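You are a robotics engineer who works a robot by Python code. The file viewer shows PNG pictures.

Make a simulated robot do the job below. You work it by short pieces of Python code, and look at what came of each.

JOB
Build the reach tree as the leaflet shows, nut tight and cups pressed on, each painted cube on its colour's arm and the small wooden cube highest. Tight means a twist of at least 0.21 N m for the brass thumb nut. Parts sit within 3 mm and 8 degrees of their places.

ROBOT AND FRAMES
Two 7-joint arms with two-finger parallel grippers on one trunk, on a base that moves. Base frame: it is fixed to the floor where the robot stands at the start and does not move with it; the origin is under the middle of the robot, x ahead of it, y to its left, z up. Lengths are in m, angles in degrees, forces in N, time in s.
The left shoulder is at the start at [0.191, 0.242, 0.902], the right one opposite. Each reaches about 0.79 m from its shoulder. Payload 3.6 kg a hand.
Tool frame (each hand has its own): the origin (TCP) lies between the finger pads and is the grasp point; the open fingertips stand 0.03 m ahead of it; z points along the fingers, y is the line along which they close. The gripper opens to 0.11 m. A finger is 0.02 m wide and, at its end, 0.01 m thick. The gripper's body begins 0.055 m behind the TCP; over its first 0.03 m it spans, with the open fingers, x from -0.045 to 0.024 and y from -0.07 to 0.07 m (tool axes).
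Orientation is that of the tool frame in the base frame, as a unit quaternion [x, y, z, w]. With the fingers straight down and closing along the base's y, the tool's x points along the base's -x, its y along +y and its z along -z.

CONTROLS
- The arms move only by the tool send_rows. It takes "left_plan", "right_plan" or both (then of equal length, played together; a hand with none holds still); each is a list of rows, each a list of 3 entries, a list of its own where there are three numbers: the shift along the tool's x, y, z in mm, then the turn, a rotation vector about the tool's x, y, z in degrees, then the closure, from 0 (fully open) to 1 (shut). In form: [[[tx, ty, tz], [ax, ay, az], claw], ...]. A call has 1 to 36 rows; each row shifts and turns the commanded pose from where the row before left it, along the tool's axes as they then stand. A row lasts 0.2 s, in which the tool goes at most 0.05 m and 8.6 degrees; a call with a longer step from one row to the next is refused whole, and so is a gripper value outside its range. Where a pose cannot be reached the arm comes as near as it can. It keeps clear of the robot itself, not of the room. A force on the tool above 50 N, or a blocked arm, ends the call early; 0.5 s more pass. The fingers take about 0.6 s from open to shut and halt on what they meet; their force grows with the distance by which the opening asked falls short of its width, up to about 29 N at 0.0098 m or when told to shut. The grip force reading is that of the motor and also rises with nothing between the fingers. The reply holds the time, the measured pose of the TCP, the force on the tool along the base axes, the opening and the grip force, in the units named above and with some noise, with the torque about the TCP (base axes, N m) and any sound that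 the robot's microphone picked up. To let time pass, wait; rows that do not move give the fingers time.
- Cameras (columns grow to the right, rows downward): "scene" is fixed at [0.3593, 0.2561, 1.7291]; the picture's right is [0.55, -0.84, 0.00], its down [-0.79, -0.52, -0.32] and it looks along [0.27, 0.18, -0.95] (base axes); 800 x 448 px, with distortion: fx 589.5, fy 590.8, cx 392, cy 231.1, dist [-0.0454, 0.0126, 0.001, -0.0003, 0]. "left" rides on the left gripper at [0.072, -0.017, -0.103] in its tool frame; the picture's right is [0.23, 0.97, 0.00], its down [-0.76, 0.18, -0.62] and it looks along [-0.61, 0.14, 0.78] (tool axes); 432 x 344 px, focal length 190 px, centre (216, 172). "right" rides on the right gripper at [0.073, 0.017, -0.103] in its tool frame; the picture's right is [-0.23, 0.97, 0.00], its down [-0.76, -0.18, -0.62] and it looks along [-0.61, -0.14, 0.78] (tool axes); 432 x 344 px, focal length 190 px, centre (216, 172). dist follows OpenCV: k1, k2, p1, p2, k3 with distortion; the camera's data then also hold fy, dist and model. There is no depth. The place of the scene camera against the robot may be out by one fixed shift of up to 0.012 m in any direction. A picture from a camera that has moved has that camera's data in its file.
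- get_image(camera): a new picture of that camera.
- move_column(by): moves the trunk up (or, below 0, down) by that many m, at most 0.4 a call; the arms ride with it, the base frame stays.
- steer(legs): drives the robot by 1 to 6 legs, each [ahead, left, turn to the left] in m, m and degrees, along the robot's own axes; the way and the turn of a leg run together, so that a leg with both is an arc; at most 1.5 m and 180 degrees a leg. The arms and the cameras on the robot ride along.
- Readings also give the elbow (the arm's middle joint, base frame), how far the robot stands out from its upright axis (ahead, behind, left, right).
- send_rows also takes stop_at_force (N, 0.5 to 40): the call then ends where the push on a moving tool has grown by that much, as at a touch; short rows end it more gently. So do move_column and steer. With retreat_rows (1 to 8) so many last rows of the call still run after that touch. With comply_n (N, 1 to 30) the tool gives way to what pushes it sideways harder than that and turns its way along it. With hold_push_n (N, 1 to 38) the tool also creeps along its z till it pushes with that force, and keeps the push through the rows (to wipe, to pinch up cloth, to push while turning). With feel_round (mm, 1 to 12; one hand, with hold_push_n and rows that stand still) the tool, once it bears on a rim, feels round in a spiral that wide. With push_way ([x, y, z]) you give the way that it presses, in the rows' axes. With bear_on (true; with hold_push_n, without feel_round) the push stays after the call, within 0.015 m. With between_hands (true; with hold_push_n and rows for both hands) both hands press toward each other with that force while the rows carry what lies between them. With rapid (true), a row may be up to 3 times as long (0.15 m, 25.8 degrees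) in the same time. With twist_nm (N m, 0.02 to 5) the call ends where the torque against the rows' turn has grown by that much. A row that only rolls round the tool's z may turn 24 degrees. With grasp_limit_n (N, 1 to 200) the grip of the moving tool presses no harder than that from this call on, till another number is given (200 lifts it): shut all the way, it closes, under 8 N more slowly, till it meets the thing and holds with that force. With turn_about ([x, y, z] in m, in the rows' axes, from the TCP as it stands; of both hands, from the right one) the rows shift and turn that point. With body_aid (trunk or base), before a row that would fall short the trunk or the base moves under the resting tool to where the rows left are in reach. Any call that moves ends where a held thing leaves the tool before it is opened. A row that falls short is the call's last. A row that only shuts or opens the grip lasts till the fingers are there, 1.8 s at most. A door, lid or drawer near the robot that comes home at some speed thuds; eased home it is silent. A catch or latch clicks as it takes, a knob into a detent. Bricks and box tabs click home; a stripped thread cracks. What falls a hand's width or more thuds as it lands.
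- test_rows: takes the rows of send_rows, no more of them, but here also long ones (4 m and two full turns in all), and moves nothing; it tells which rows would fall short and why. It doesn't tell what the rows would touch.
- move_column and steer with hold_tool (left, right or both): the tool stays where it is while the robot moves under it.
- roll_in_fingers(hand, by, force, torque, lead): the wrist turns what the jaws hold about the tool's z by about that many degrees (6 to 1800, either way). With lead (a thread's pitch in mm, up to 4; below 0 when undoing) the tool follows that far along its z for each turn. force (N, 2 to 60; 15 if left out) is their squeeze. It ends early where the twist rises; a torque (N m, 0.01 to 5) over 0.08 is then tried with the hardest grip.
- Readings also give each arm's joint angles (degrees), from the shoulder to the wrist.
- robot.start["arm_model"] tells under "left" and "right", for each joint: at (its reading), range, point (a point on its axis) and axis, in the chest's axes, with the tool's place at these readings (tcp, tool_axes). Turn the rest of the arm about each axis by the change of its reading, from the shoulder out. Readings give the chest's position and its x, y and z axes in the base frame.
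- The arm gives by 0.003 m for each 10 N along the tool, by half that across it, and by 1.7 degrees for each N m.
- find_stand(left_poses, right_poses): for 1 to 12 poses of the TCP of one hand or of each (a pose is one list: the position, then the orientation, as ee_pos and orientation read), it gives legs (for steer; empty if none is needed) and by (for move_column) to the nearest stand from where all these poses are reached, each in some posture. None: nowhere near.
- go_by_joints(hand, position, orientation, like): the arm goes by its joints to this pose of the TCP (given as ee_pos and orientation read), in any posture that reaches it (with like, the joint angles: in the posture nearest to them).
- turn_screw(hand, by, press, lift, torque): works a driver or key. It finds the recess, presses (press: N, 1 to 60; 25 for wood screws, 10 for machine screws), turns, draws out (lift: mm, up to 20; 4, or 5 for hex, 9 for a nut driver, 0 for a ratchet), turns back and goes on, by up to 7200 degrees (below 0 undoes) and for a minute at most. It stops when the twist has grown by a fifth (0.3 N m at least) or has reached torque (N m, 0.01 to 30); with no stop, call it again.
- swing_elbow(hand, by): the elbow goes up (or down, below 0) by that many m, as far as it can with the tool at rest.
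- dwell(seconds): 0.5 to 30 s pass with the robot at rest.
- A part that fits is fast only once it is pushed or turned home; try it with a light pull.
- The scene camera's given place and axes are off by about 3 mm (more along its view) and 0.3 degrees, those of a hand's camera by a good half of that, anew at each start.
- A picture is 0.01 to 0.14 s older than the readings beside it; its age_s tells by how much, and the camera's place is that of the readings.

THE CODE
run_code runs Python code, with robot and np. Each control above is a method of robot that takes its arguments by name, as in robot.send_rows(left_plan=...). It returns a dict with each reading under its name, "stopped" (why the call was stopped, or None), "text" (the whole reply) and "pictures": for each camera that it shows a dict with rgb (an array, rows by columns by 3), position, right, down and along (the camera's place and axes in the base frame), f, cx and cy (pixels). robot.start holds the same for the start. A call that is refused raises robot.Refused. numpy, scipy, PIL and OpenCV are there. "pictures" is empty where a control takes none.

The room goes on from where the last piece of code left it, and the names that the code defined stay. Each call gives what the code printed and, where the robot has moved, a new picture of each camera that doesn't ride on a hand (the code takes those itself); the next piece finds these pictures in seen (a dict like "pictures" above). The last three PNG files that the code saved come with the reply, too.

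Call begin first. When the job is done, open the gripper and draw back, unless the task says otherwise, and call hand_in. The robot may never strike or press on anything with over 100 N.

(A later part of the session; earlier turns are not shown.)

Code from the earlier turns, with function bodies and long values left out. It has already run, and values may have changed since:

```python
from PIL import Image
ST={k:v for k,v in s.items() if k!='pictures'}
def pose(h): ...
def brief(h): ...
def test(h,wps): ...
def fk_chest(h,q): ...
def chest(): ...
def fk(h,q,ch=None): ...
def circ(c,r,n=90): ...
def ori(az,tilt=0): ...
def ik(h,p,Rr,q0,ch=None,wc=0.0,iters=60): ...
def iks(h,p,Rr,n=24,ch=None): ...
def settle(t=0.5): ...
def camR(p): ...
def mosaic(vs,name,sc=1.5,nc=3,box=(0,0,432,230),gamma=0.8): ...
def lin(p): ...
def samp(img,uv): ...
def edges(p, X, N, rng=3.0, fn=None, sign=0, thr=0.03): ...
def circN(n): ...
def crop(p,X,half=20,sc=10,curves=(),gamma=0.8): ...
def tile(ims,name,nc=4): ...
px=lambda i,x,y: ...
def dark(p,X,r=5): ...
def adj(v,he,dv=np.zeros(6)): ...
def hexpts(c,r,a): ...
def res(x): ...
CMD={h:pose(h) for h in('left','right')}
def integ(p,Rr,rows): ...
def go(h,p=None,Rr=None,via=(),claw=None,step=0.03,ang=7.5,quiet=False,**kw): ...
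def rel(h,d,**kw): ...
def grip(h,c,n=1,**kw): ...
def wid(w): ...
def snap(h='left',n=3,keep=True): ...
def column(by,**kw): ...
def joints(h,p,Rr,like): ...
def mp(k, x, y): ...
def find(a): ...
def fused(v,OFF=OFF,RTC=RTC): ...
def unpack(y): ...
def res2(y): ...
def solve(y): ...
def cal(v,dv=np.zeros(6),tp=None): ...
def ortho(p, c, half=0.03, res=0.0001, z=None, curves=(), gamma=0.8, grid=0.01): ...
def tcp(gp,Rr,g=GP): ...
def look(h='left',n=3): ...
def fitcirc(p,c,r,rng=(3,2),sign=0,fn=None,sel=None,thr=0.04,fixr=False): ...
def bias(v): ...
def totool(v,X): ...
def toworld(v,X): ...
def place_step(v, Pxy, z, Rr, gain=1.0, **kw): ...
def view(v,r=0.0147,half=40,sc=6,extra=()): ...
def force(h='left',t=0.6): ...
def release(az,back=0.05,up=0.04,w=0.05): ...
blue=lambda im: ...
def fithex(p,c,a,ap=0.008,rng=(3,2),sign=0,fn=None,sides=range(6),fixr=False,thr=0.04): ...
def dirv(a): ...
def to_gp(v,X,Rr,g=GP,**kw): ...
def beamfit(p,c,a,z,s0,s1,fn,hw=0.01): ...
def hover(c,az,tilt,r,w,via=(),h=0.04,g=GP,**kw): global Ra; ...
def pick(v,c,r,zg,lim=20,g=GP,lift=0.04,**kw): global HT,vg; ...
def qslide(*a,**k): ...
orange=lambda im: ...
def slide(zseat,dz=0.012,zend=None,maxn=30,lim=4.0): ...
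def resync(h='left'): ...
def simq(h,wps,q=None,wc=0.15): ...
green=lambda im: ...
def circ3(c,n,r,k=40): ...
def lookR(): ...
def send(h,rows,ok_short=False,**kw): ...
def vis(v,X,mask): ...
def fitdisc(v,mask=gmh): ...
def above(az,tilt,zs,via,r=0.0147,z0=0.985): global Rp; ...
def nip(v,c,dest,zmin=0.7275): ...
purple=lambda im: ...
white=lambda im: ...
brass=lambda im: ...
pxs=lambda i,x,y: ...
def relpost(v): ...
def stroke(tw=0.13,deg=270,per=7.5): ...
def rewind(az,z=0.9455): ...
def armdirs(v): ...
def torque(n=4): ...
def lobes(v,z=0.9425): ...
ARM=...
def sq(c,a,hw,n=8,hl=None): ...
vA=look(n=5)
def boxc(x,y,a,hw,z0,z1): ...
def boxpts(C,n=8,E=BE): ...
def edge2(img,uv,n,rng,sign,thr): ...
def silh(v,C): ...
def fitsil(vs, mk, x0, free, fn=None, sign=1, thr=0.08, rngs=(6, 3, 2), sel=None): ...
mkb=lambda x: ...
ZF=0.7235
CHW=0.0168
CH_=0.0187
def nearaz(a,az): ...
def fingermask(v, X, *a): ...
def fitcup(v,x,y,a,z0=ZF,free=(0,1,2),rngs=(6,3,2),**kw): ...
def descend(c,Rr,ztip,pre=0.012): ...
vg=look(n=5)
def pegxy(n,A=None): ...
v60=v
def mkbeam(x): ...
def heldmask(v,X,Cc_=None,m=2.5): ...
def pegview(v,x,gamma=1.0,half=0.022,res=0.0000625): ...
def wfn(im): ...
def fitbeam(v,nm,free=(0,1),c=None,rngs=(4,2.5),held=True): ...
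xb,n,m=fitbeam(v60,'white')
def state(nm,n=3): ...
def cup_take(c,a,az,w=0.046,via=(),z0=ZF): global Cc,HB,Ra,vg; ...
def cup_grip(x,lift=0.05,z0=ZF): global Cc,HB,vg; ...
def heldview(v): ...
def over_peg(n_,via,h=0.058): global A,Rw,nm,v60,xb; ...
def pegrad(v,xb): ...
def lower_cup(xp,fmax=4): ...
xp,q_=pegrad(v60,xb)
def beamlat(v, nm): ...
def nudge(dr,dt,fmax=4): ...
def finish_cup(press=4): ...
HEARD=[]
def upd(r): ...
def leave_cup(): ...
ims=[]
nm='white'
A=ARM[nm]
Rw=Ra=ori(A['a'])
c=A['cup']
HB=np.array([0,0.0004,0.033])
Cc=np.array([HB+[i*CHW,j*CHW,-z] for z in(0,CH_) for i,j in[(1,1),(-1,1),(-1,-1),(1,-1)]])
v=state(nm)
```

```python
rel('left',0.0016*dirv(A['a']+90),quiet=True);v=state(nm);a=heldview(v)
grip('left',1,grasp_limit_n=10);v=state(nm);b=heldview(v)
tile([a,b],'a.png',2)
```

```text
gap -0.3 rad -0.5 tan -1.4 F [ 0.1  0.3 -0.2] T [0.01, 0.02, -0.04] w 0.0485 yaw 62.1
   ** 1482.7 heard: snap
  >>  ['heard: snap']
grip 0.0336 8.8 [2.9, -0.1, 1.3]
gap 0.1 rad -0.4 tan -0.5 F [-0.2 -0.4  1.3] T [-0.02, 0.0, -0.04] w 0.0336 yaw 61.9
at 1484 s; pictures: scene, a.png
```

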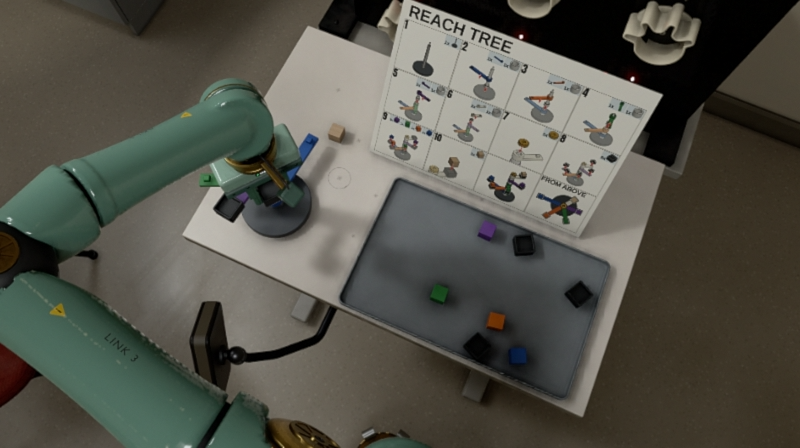

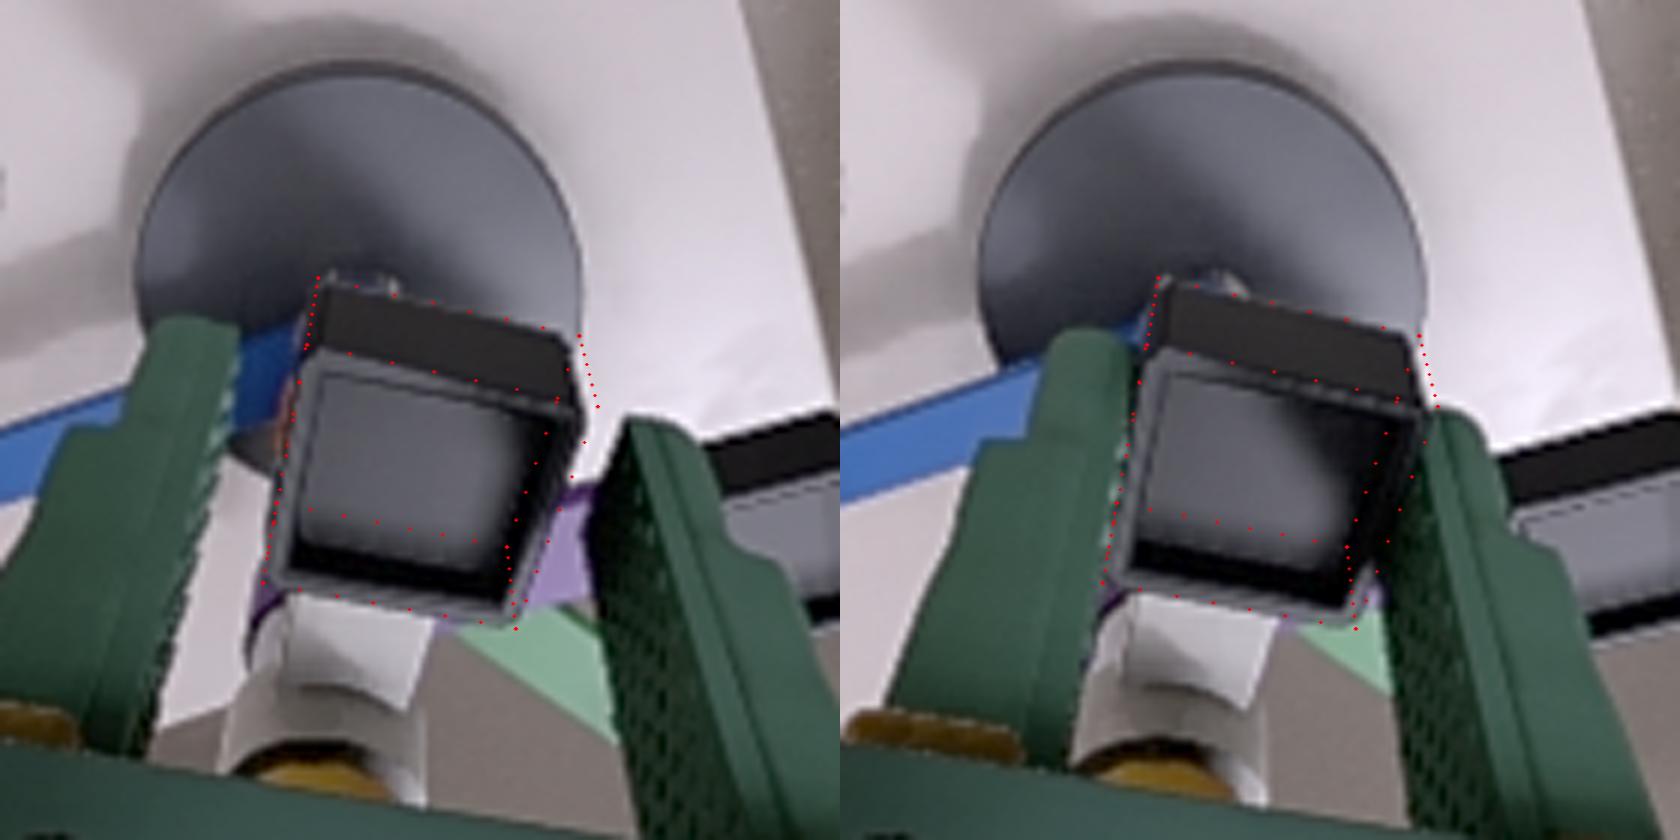

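```python
try:
    _gi=robot.get_image
    def gi(**kw):
        r=_gi(**kw)
        for l in r.get('text','').split('\n'):
            if 'heard' in l: HEARD.append((r.get('t'),l));print('   ** (img)',r.get('t'),l)
        return r
    robot.get_image=gi
    print(robot.get_image(camera='left')['text'][:300])
except Exception as e: print(e)
grip('left',1,grasp_limit_n=15)
r=rel('left',[0,0,-0.002],quiet=True,step=0.0005);v=state(nm)
r=rel('left',[0,0,0.001],quiet=True,step=0.0005);v=state(nm)
leave_cup();settle();print(HEARD)
```

```text
taken
grip 0.0337 14.9 [1.2, 1.4, 0.9]
gap 0.1 rad -1.0 tan -0.4 F [ 0.8 -1.6  5.1] T [0.04, 0.0, -0.02] w 0.0337 yaw 61.8
gap -0.0 rad -1.0 tan -0.6 F [ 2.3 -0.5  5.3] T [0.07, -0.03, -0.13] w 0.0337 yaw 61.7
grip 0.0472 0.0 [0.1, 0.4, -0.3]
{} (array([0.5759, 0.647 , 0.736 ]), np.float64(0.06499995956670279), 73, 0.24)
[(1464.7, 'heard: snap'), (1482.7, 'heard: snap')]
at 1492 s; pictures: scene, a.png
```

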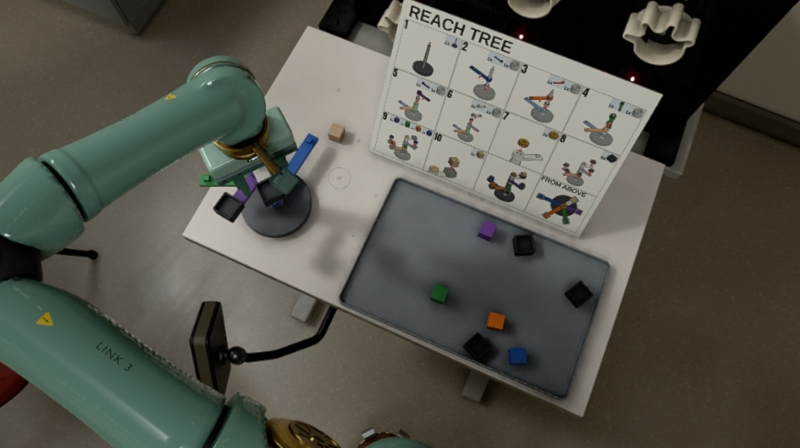

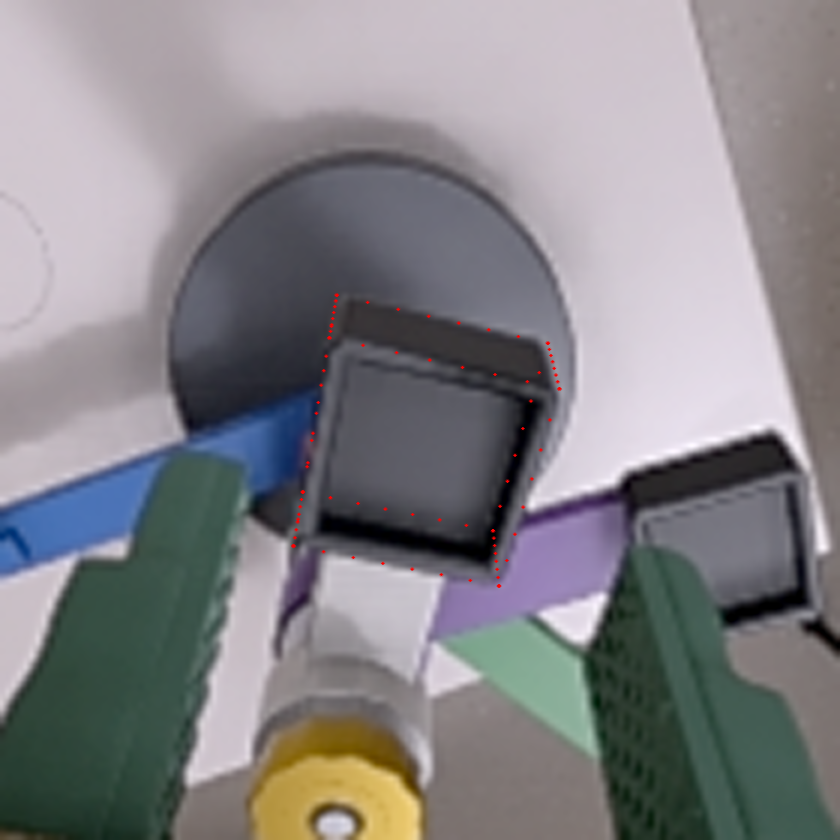

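```python
wps=[(np.array([0.55,0.57,1.01]),ori(235)),(np.array([0.58,0.40,0.98]),ori(200)),(np.array([0.60,0.225,0.87]),ori(180))]
print(test('left',wps))
go('left',*wps[-1],via=wps[:-1],claw=wid(0.08))
vC=look(n=5)
Image.fromarray(ortho(vC,[0.58,0.21,0.7335],(0.07,0.11),0.0002,gamma=0.6)).save('a.png')
wps=[(np.array([0.735,0.215,0.86]),ori(180))]
print(test('left',wps))
go('left',*wps[-1])
vD=look(n=5)
Image.fromarray(ortho(vD,[0.74,0.19,0.7335],(0.07,0.15),0.00025,gamma=0.6)).save('b.png')
```

```text
every row is in reach
left p=[0.5984 0.2255 0.8708] yaw=0.1 z=[ 0.002  0.    -1.   ] F=[0.4, 0.9, -0.3] T=[0.01, 0.0, -0.04] w=0.0794 g=0.0 t=1496.0 err [-1.6  0.5  0.8] [-0.  -0.1  0.1] el [0.54 0.45 1.22]
left hand would fall short: row 1 (row 1: joint 1, 2 at its end (1 is at the shoulder); short by 0.132 m and 0.0 degrees; another posture of the arm reaches the last pose; with body_aid the robot looks for a place from which the rows are in reach)
  >>  ['left hand out of reach, approached as far as the arm can: row 1 (row 1: joint 1, 2 at its end (1 is at the shoulder); short by 0.007 m and 0.0 degrees)']
  resync [-130.    10.4   10.2]
Traceback (most recent call last):
  File "code138", line 8, in <module>
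    go('left',*wps[-1])
    ~~^^^^^^^^^^^^^^^^^
  File "code18", line 25, in go
    r=send(h,rows,**kw)
  File "code69", line 5, in send
    if 'out of reach' in r['text'] and not ok_short: raise Exception('short')
                                                     ^^^^^^^^^^^^^^^^^^^^^^^^
Exception: short
at 1497 s; pictures: scene, a.png
```

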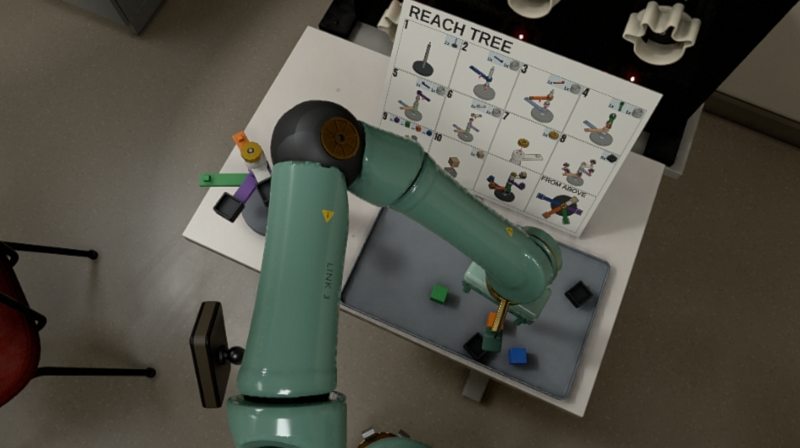

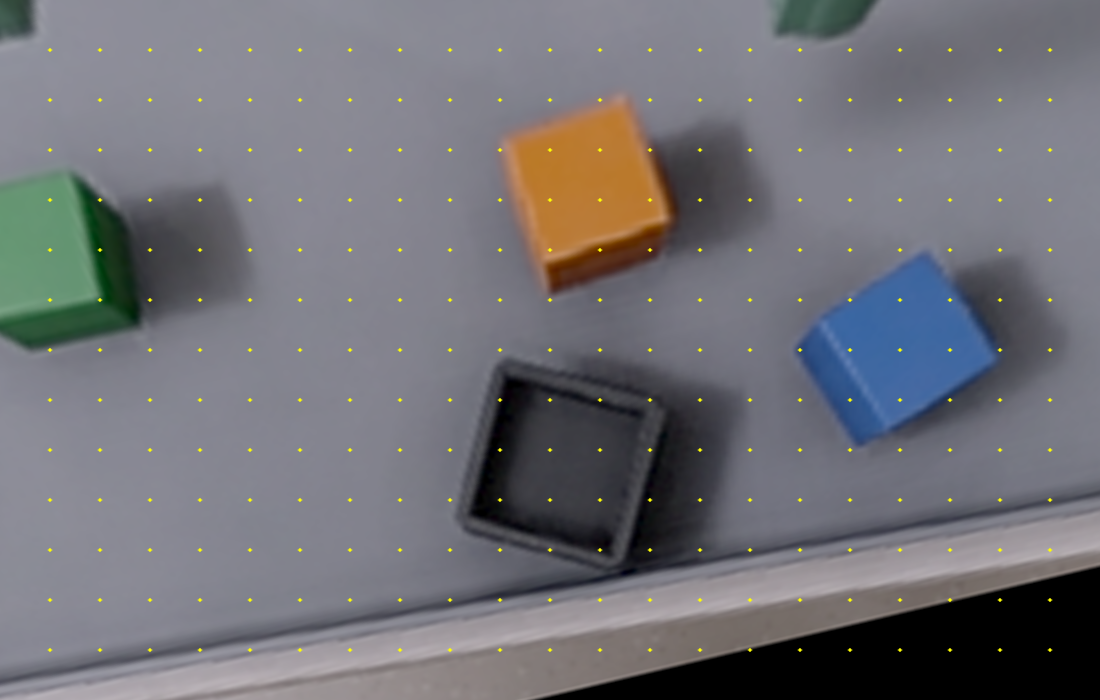

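```python
print(ST['left_joint angles'],ST['left_elbow'],ST['chest position'],brief('left'))
for m,q,el in iks('left',*pose('left')): print(round(m),np.round(q),np.round(el,2))
r=upd(robot.swing_elbow(hand='left',by=-0.15));print(r['stopped'],ST['left_joint angles'],ST['left_elbow'],brief('left'))
print([l for l in r['text'].split('\n') if 'elbow' in l])
```

```text
[-66.1, 147.1, 49.1, 116.8, 104.4, -64.9, 98.1] [0.5361, 0.4522, 1.2266] [0.248, 0.0613, 1.1758] left p=[0.605  0.2254 0.8702] yaw=0.1 z=[ 0.002  0.    -1.   ] F=[-0.9, 1.2, 0.7] T=[0.01, 0.01, -0.02] w=0.0794 g=0.1 t=1496.9
27 [  63.   41.  -69.  117.  106. -121.  111.] [0.48 0.49 1.03]
27 [  84.   43.  -94.  117. -137.   99. -135.] [0.51 0.49 1.11]
26 [ 106.   38. -121.  117. -119.   76. -121.] [0.53 0.47 1.19]
None [-66.0, 147.1, 49.1, 116.8, 104.4, -64.9, 98.1] [0.5361, 0.4522, 1.2266] left p=[0.6048 0.2254 0.8703] yaw=0.1 z=[ 0.002  0.    -1.   ] F=[1.1, -0.4, -0.6] T=[0.02, -0.01, 0.02] w=0.0794 g=0.0 t=1497.4
['left_elbow: [0.5361, 0.4522, 1.2266]', 'right_elbow: [0.3797, -0.4724, 1.1416]']
at 1497 s; pictures: scene
```

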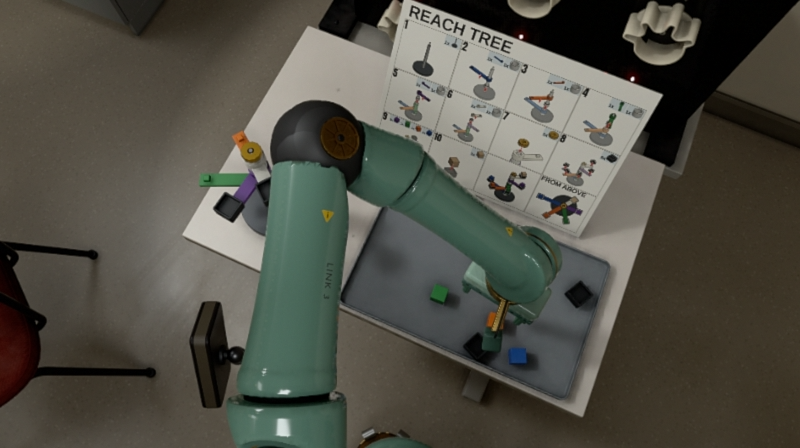

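```python
q0=np.array(ST['left_joint angles'])
def jpath(q0,q1,n=9):
    for t in np.linspace(0,1,n):
        q=q0+(q1-q0)*t;f=fk('left',q);print(np.round(q),np.round(f[0],3),'z',np.round(f[1].apply([0,0,1]),2) if hasattr(f[1],'apply') else '', 'el',np.round(f[2][3],2))
wps=[(np.array([0.56,0.36,1.0]),ori(180)),(np.array([0.52,0.48,1.1]),ori(180))]
print(test('left',wps));simq('left',wps)
for m,q,el in iks('left',*wps[-1]): print(round(m),np.round(q),np.round(el,2))
```

```text
every row is in reach
[-30. 117.  35. 132. 125. -84.  81.] 0.0 el [0.39 0.57 1.28] wr [0.56 0.36 1.19]
[  10.   87.   25.  125.  164. -149.   98.] 0.002 el [0.29 0.62 1.17] wr [0.52 0.48 1.29]
17 [  29.  114.  -10.  125.  147. -104.   60.] [0.25 0.59 1.3 ]
14 [ -14.   88.   48.  125. -134.  145.  158.] [0.29 0.62 1.18]
12 [ 124.   91.  -90.  125. -132.  143.  160.] [0.29 0.62 1.18]
2 [ -27.   89.   61.  125.  162. -145.   94.] [0.29 0.62 1.18]
1 [ 148.  -22.  114.  125. -107.  -78.  -63.] [0.47 0.21 1.39]
1 [100. -22.  67. 125.  21. 139.  21.] [0.57 0.21 1.19]
at 1497 s; pictures: scene
```

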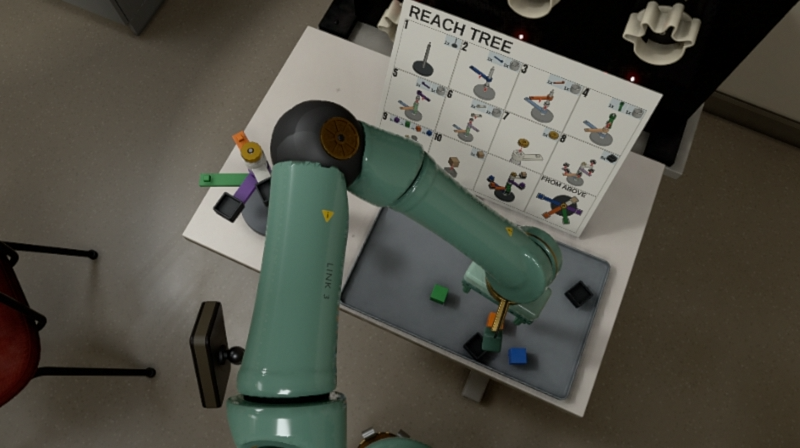

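```python
CMD['left']=pose('left')
wps=[(np.array([0.59,0.29,0.96]),ori(180)),(np.array([0.59,0.38,1.05]),ori(180))]
t=test('left',wps);print(t)
if 'every' in t: go('left',*wps[-1],via=wps[:-1])
q0=np.array(ST['left_joint angles']);print(q0)
pt=np.array([0.62,0.36,1.04])
q1,e=ik('left',pt,ori(180),np.array([63,55,-60,120,130,-135,100.]),wc=0.0);print(q1,e)
jpath(q0,q1)
```

```text
every row is in reach
left p=[0.5909 0.3777 1.0509] yaw=0.1 z=[ 0.002  0.    -1.   ] F=[0.0, 0.4, 0.5] T=[-0.01, 0.03, 0.0] w=0.0794 g=0.0 t=1500.0 err [ 0.9 -2.3  0.9] [-0.  -0.1  0.1] el [0.38 0.58 1.28]
[-31.3 115.4  44.8 122.7 136.5 -97.   78.3]
[  81.5702   61.0234  -57.8017  117.3126  143.9681 -139.7173  107.767 ] 3.6379068400953223e-06
[-31. 115.  45. 123. 136. -97.  78.] [0.591 0.378 1.051] z [ 0. -0. -1.] el [0.38 0.58 1.28]
[ -17.  109.   32.  122.  137. -102.   82.] [0.579 0.43  1.059] z [ 0.01  0.01 -1.  ] el [0.34 0.59 1.27]
[  -3.  102.   19.  121.  138. -108.   86.] [0.564 0.462 1.055] z [ 0.01 -0.02 -1.  ] el [0.31 0.61 1.24]
[  11.   95.    6.  121.  139. -113.   89.] [0.555 0.475 1.044] z [-0.   -0.07 -1.  ] el [0.29 0.61 1.21]
[  25.   88.   -7.  120.  140. -118.   93.] [0.555 0.47  1.029] z [-0.01 -0.13 -0.99] el [0.3  0.61 1.17]
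[  39.   81.  -19.  119.  141. -124.   97.] [0.564 0.45  1.018] z [-0.03 -0.17 -0.99] el [0.32 0.61 1.14]
[  53.   75.  -32.  119.  142. -129.  100.] [0.581 0.422 1.016] z [-0.04 -0.16 -0.99] el [0.35 0.6  1.12]
[  67.   68.  -45.  118.  143. -134.  104.] [0.6   0.39  1.023] z [-0.04 -0.11 -0.99] el [0.39 0.58 1.12]
[  82.   61.  -58.  117.  144. -140.  108.] [0.62 0.36 1.04] z [-0.  0. -1.] el [0.44 0.56 1.14]
at 1500 s; pictures: scene
```

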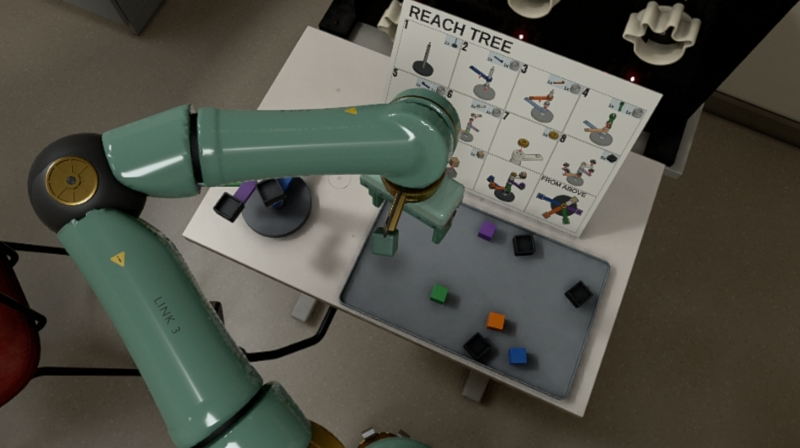

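```python
joints('left',pt,ori(180),q1)
x,n,m=fitcup(vC,0.5575,0.2075,-17,rngs=(6,3,2));print(x,n,m)
def foot(c,az,w,z,off=0):
    d=dirv(az);e=dirv(az+90);c=np.array([c[0],c[1],z])+off*d
    return np.vstack([sq(c+s*(w/2+0.005)*e,az,0.005,8,0.01) for s in(1,-1)])
x=cup_take(x[:2],x[2],165,w=0.043,via=[(np.array([0.58,0.23,0.88]),ori(165))])
v=look(n=4)
Image.fromarray(ortho(vC,[0.56,0.205,0.7335],0.05,0.000125,gamma=0.6,curves=[(foot(x,nearaz(x[2],165),0.043,0.7335,-0.004),(255,0,0))])).save('a.png')
```

```text
ik [  82.   61.  -58.  117.  144. -140.  108.] 0.0
None left p=[0.6204 0.3601 1.0382] yaw=0.2 z=[ 0.002  0.    -1.   ] F=[-0.4, -1.0, -0.4] T=[0.03, 0.01, -0.02] w=0.0794 g=0.0 t=1503.7 [84.8, 61.8, -61.1, 117.5, 143.2, -137.0, 106.2] [0.433, 0.5633, 1.1416] [0.2471, 0.0618, 1.1742]
[  0.5562   0.2083 -15.0131   0.0168   0.7235   0.7422] 33 0.11
left p=[0.5553 0.2094 0.7881] yaw=-14.9 z=[-0.004  0.001 -1.   ] F=[0.0, -1.2, -0.2] T=[-0.02, -0.01, -0.03] w=0.0433 g=0.0 t=1507.1 err [-0.9  1.1 -1.4] [0.  0.2 0.1] el [0.43 0.47 0.97]
[  0.5567   0.2081 -15.0332   0.0168   0.7235   0.7422] 40 0.09 [44.6, 37.3, -65.9, 117.8, 88.2, -119.2, 94.2]
at 1508 s; pictures: scene, b.png, a.png
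```

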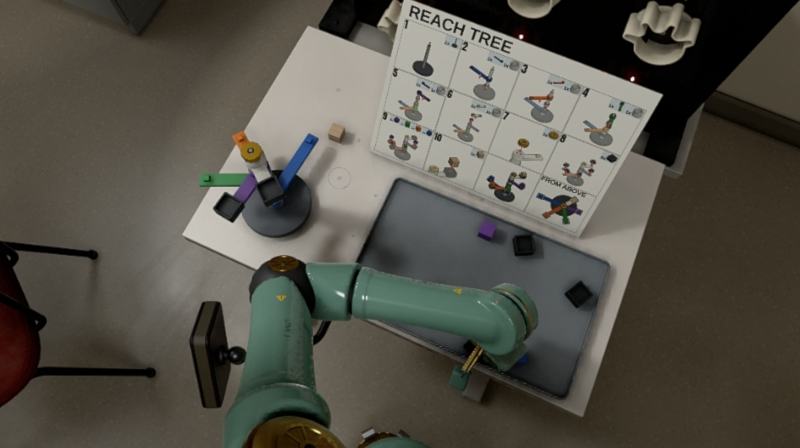

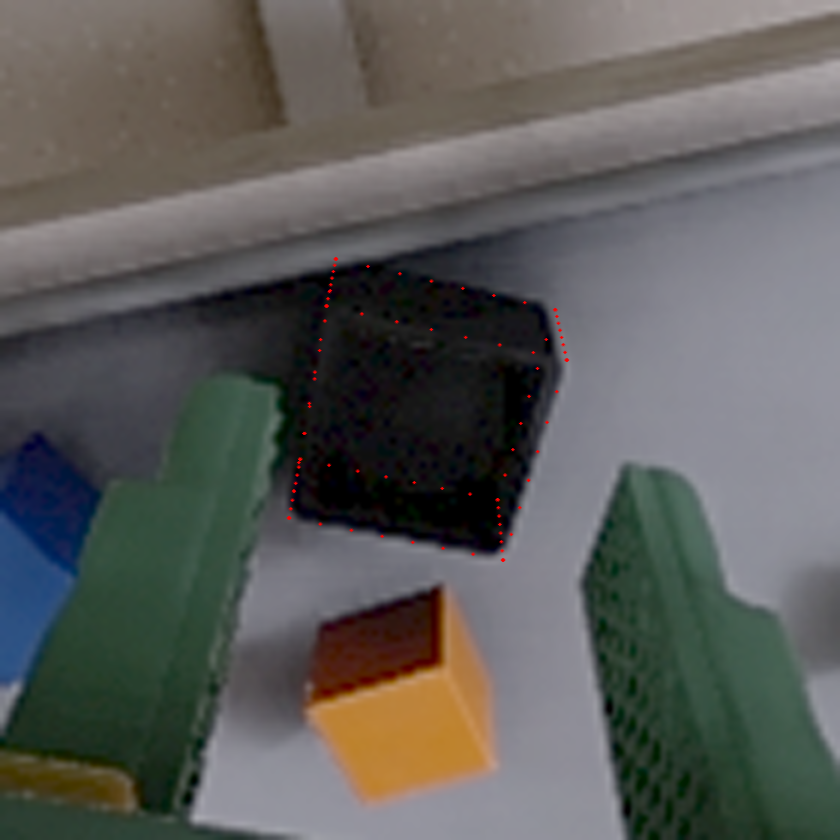

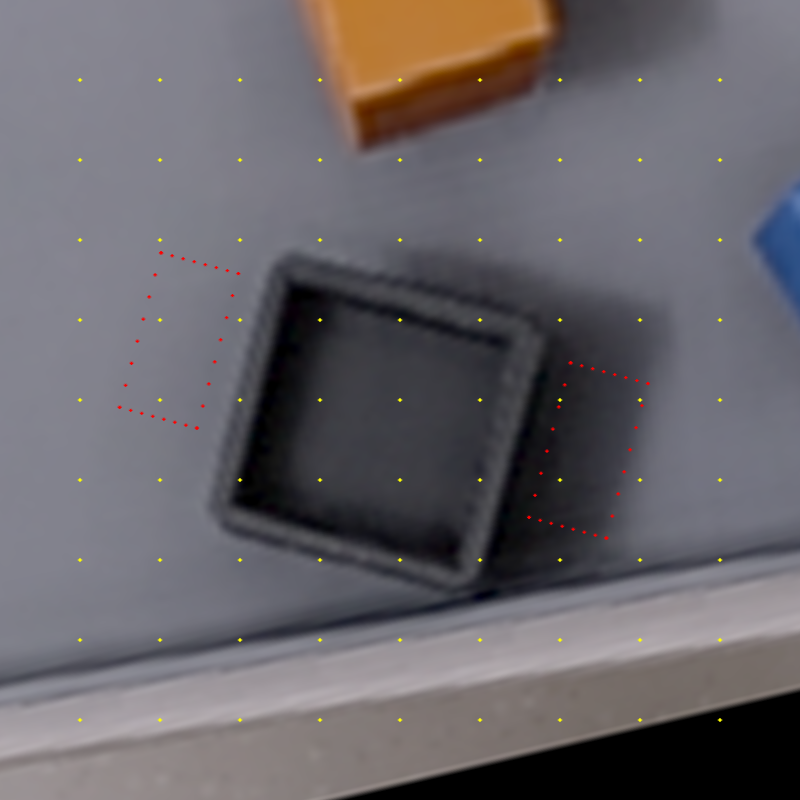

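```python
def cup_grip(x,lift=(0,0,0.05),z0=ZF,off=0,dz=0.003):
    global HB,Cc,vg
    d=Ra.apply([1,0,0])
    v=descend(x[:2]+off*d[:2],Ra,z0+dz)
    x1,n,m=fitcup(v,*x[:3],rngs=(4,2),z0=z0,thr=0.04);print(x1,n,m)
    grip('left',1,grasp_limit_n=22)
    vg=look(n=5);hx=totool(v,[x1[0],x1[1],z0])[0];hz=totool(vg,[x1[0],x1[1],z0])[2]
    if abs(ST['left_gripper_width']-0.0334)>0.001: raise Exception('width')
    setheld(hx,hz);print('HB',HB)
    rel('left',np.array(lift)*0.3+[0,0,0],step=0.004,quiet=True,stop_at_force=4);rel('left',[0,0,lift[2]*0.7],step=0.012,quiet=True)
    v=look(n=5);refit(v);return v
def setheld(hx,hz,hw=CHW,h=CH_):
    global HB,Cc
    HB=np.array([hx,0.0004,hz]);Cc=np.array([HB+[i*hw,j*hw,-z] for z in(0,h) for i,j in[(1,1),(-1,1),(-1,-1),(1,-1)]])
def refit(v,apply=True):
    mk=lambda x:toworld(v,Cc+[x[0],0,0])
    x,n,m=fitsil(v,mk,[0.],[0],rngs=(3,2),thr=0.04,sel=lambda v,X,i,j:fingermask(v,X)&(i//4==j//4)&np.isin(i%4+j%4,[3]))
    print('refit',x*1000,n,m)
    if apply and n>12: setheld(HB[0]+x[0],HB[2])
v=cup_grip(x,lift=(0.006,0,0.06),off=-0.003)
Image.fromarray(heldview(v)).save('b.png')
for n_ in ARM: ARM[n_]['dz']=0
A=ARM['green'];Rw=ori(A['a']);tg=tcp(pegxy('green')+[0,0,0.058],Rw,HB);print(tg)
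via=[(np.array([0.60,0.33,0.95]),ori(160)),(np.array([0.58,0.52,1.03]),ori(140)),(np.array([0.53,0.68,1.025]),ori(124)),(np.r_[tg[:2],1.0],Rw)]
print(test('left',via+[(tg,Rw),(tg-[0,0,0.06],Rw)]));simq('left',via+[(tg,Rw),(tg-[0,0,0.06],Rw)])
```

```text
pre [0.5603 0.2057 0.7383]
at [0.5606 0.2056 0.7265] [ 0.2 -0.6 -0.8]
[  0.556    0.2081 -14.7438   0.0168   0.7235   0.7422] 39 0.25
grip 0.0334 20.5 [-0.4, 0.1, -0.1]
HB [0.0051 0.0004 0.0329]
refit [-0.175] 42 0.23
[0.5259 0.7229 0.9289]
every row is in reach
[  70.   60.  -63.  123.  122. -123.   82.] 0.0 el [0.43 0.56 1.1 ] wr [0.6  0.33 1.14]
[  73.   87.  -54.  112.  135. -123.   28.] 0.0 el [0.31 0.61 1.17] wr [0.58 0.52 1.22]
[  70.  100.  -59.   91.  132. -113.  -26.] 0.0 el [0.25 0.61 1.2 ] wr [0.53 0.68 1.21]
[  70.   98.  -63.   81.  129. -108.  -38.] 0.0 el [0.26 0.62 1.19] wr [0.53 0.72 1.19]
[ 66.  96. -72.  80. 123. -91. -46.] 0.0 el [0.27 0.62 1.19] wr [0.53 0.72 1.12]
[ 62.  93. -78.  77. 120. -78. -51.] 0.0 el [0.28 0.62 1.17] wr [0.53 0.72 1.06]
at 1518 s; pictures: scene, b.png
```

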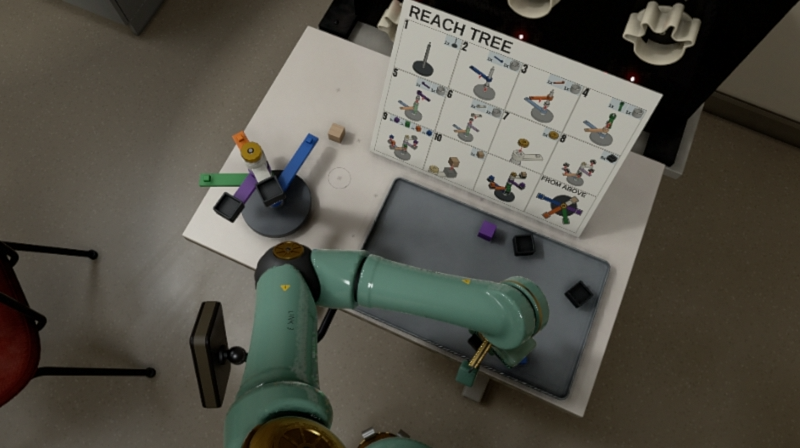

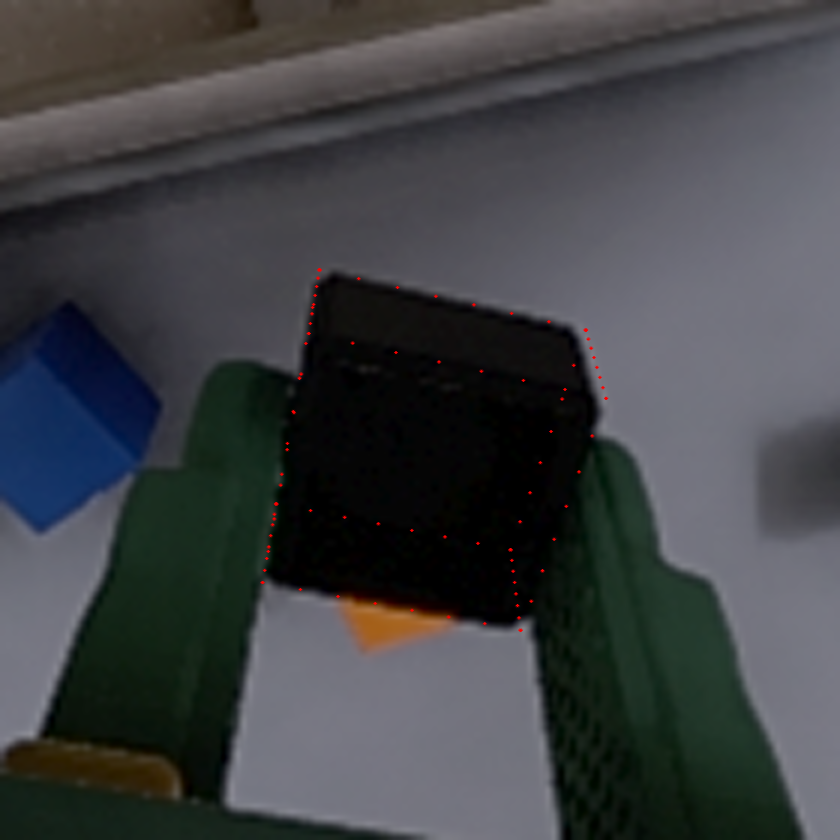

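```python
for n_ in('green','orange','blue'): ARM[n_]['hub']-=0.001
def over_peg(n_,via,h=0.062):
    global nm,A,Rw,v60,xb,xp
    nm=n_;A=ARM[nm];Rw=ori(A['a'])
    tg=tcp(pegxy(nm)+[0,0,h],Rw,HB)
    wps=list(via)+[(tg,Rw)]
    t=test('left',wps+[(tg-[0,0,h+0.003],Rw)])
    if 'every' not in t: print(t);raise Exception('reach')
    go('left',*wps[-1],via=wps[:-1],step=0.018,ang=4)
    v60=v=look(n=5);print(toworld(v,HB),v['q']);refit(v,False)
    xb,n,m=fitbeam(v,nm,rngs=(6,3,2));print(xb,n,m,(xb[:2]-pegxy(nm)[:2])*1000,fitbeam(v,nm,(0,1,2,4),c=xb,rngs=(2,)))
    xp,q_=pegrad(v60,xb);print(xp,q_,(xp[:2]-pegxy(nm)[:2])*1000)
    Image.fromarray(np.hstack([heldview(v),pegview(v,xp,0.9,0.021,0.00005)[:840,:840]])).save('a.png')
over_peg('green',via)
```

```text
left p=[0.5268 0.7232 0.9321] yaw=-55.8 z=[-0.001 -0.002 -1.   ] F=[-0.1, -0.2, 0.0] T=[0.03, 0.03, 0.04] w=0.0334 g=20.0 t=1528.0 err [0.9 0.3 0.2] [-0.1  0.1  0.2] el [0.27 0.62 1.19]
[0.5247 0.728  0.8991] [53.6, 97.2, -61.3, 80.4, 124.3, -88.9, -46.1]
refit [0.0777] 34 0.18
[  0.5255   0.727  124.       0.837    0.0108   0.014    0.008 ] 25 0.07 [ 2.0515 -0.3063] (array([  0.5255,   0.7269, 123.7822,   0.837 ,   0.0106,   0.014 ,   0.008 ]), 25, 0.1)
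[  0.5247   0.7282 124.       0.837    0.0108   0.014    0.008 ] 0.061 [1.2074 0.9451]
at 1528 s; pictures: scene, a.png
```

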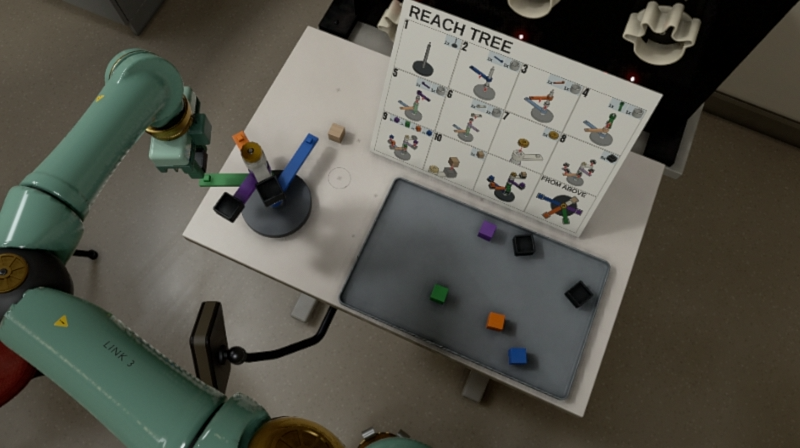

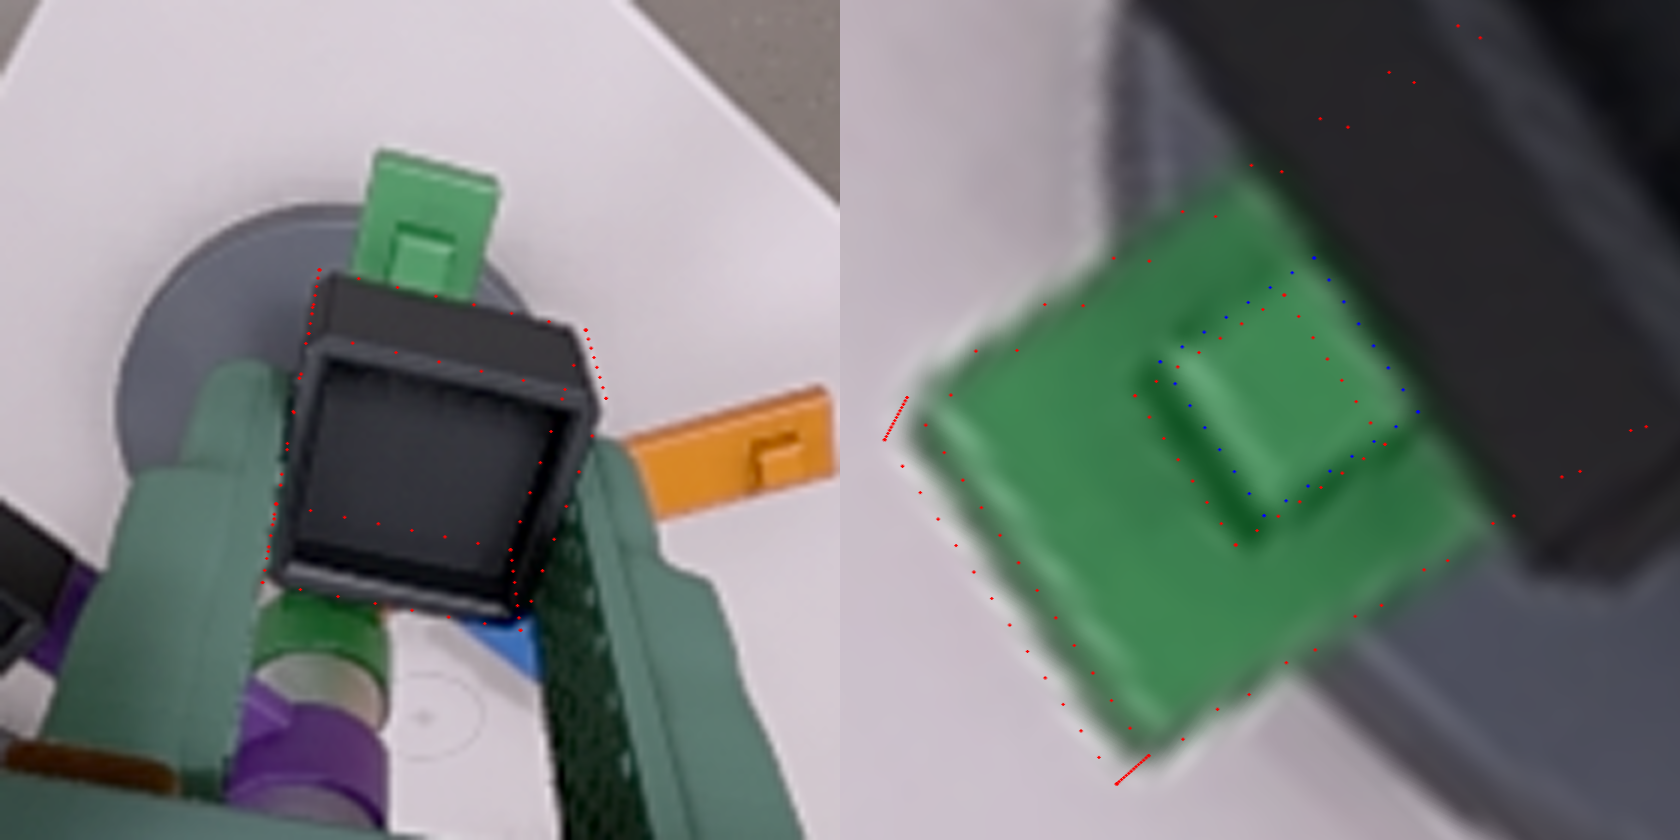

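```python
def lower_cup(xp,fmax=4.5,bias=-0.0005):
    v=v60;d=dirv(A['a'])[:2];e_=dirv(A['a']+90)[:2]
    to_gp(v,[*(xp[:2]+bias*d),xp[3]+0.022],Rw,HB,step=0.008,stop_at_force=3)
    v=look(n=4);x2,n,m=fitbeam(v,nm,c=xp,rngs=(4,2));off=xp[:2]-xb[:2]
    p2=x2[:2]+off;print('now',p2,n,m,'was',xp[:2])
    tg=(0.5*(p2+xp[:2]) if np.linalg.norm(p2-xp[:2])<0.003 else xp[:2])+bias*d
    to_gp(v,[tg[0],tg[1],xp[3]+0.012],Rw,HB,step=0.003,stop_at_force=3)
    v=state(nm);e=tg-toworld(v,HB)[:2];bl=beamlat(v,nm);print('err rad,tan',e@d*1000,e@e_*1000,'lat',bl)
    et=(e@e_)*0.4-0.6*bl[0]/1000 if bl[1]>7 else e@e_
    c=(e@d)*d+et*e_
    rel('left',np.r_[c*0.8,-0.003],quiet=True,step=0.002,stop_at_force=3);v=state(nm);print(beamlat(v,nm))
    g=toworld(v,HB)[2]-xp[3];n0=len(HEARD)
    r=rel('left',[0,0,-g-0.005],quiet=True,step=0.001,stop_at_force=fmax);print(ST['left_wrist_force']);v=state(nm);print(beamlat(v,nm))
    Image.fromarray(heldview(v)).save('b.png')
    return [h for t,h in HEARD[n0:]]
h=lower_cup(xp);print(h)
```

```text
now [0.5253 0.7279] 14 0.03 was [0.5247 0.7282]
gap 12.7 rad -0.3 tan 0.2 F [-0.7  0.   1.2] T [-0.03, 0.03, 0.02] w 0.0334 yaw -55.8
err rad,tan -0.4080839663693944 -1.9587652426851891 lat (np.float64(1.01), 15, 0.1)
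gap 8.9 rad -1.3 tan 0.5 F [ 0.   0.2 -0.8] T [0.03, 0.0, -0.01] w 0.0334 yaw -55.8
(np.float64(-0.06), 17, 0.16)
   ** 1538.6 heard: snap
  >> stopped in row 12 (left hand): the force on the tool changed by as much as was asked;  ['heard: snap']
[-0.6, -0.7, 2.3]
gap 1.5 rad -0.8 tan -1.1 F [-1.  -0.2  2.4] T [0.03, 0.05, -0.03] w 0.0334 yaw -55.8
(np.float64(-0.24), 23, 0.13)
['heard: snap']
at 1540 s; pictures: scene, b.png
```

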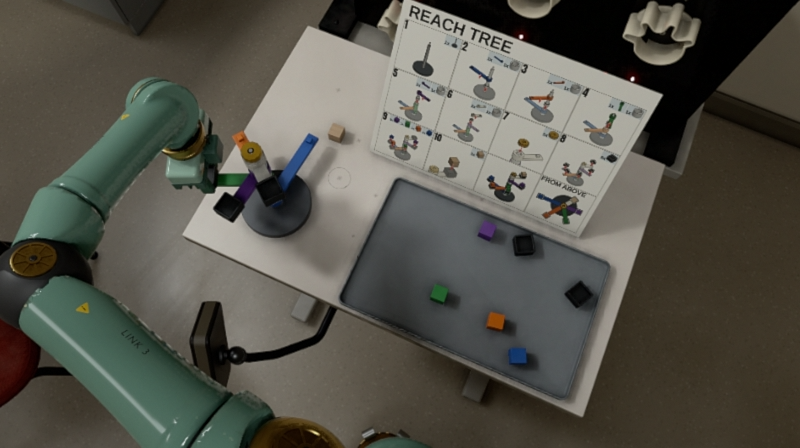

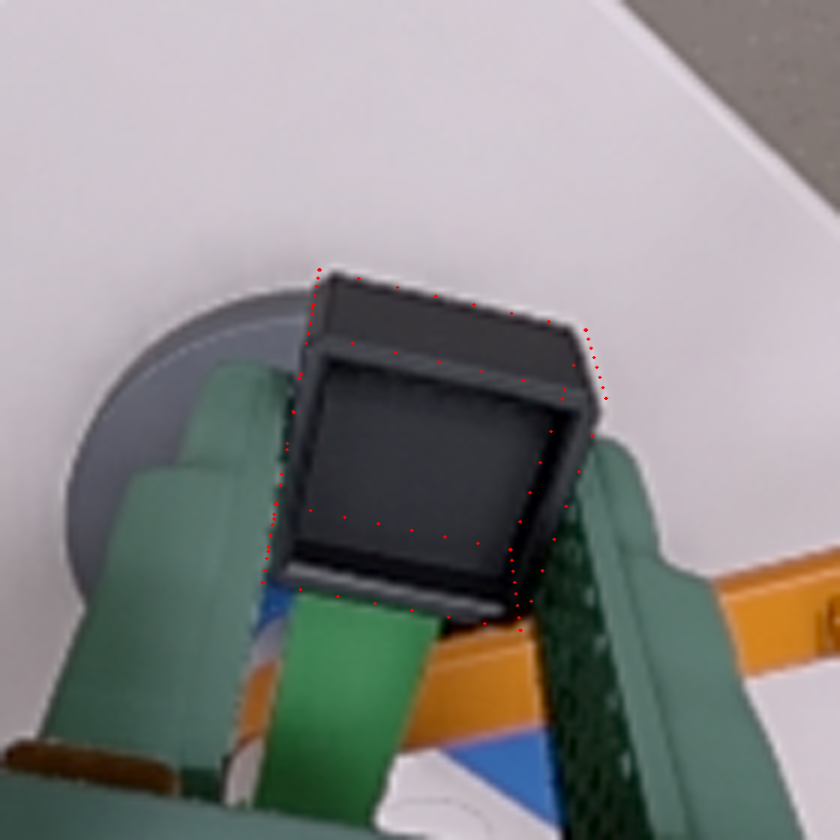

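```python
leave_cup()
def transit(wps,claw=None,step=0.03,ang=7,**kw):
    t=test('left',wps)
    if 'every' not in t: print(t);raise Exception('reach')
    go('left',*wps[-1],via=wps[:-1],claw=claw,step=step,ang=ang,**kw);print(ST['left_joint angles'])
p=CMD['left'][0]
transit([(np.r_[p[:2],1.015],ori(124)),(np.array([0.58,0.52,1.015]),ori(145)),(np.array([0.66,0.30,0.93]),ori(170))])
transit([(np.array([0.735,0.215,0.86]),ori(180))],claw=wid(0.09))
vD=look(n=5)
Image.fromarray(ortho(vD,[0.74,0.19,0.7335],(0.07,0.15),0.00025,gamma=0.6)).save('b.png');print(HEARD)
```

```text
grip 0.0485 0.1 [-0.3, -0.6, 0.1]
{} (array([0.575 , 0.6526, 0.736 ]), np.float64(0.0650000049850676), 39, 0.22)
left p=[0.6578 0.3009 0.9291] yaw=-10.0 z=[ 0.  0. -1.] F=[0.5, -0.5, -0.6] T=[0.03, -0.04, 0.0] w=0.0485 g=0.0 t=1547.6 err [-2.2  0.9 -0.9] [-0. -0.  0.] el [0.47 0.52 1.07]
[67.1, 47.0, -58.9, 109.4, 118.2, -129.1, 91.0]
left p=[0.7337 0.2158 0.8588] yaw=-0.1 z=[-0.002  0.002 -1.   ] F=[0.6, -0.7, -1.1] T=[0.03, 0.02, -0.01] w=0.0897 g=0.1 t=1549.3 err [-1.3  0.8 -1.2] [ 0.1  0.1 -0.1] el [0.52 0.41 1.02]
[65.2, 24.3, -59.9, 81.9, 99.4, -122.0, 88.9]
[(1464.7, 'heard: snap'), (1482.7, 'heard: snap'), (1538.6, 'heard: snap')]
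at 1550 s; pictures: scene, a.png, b.png
```

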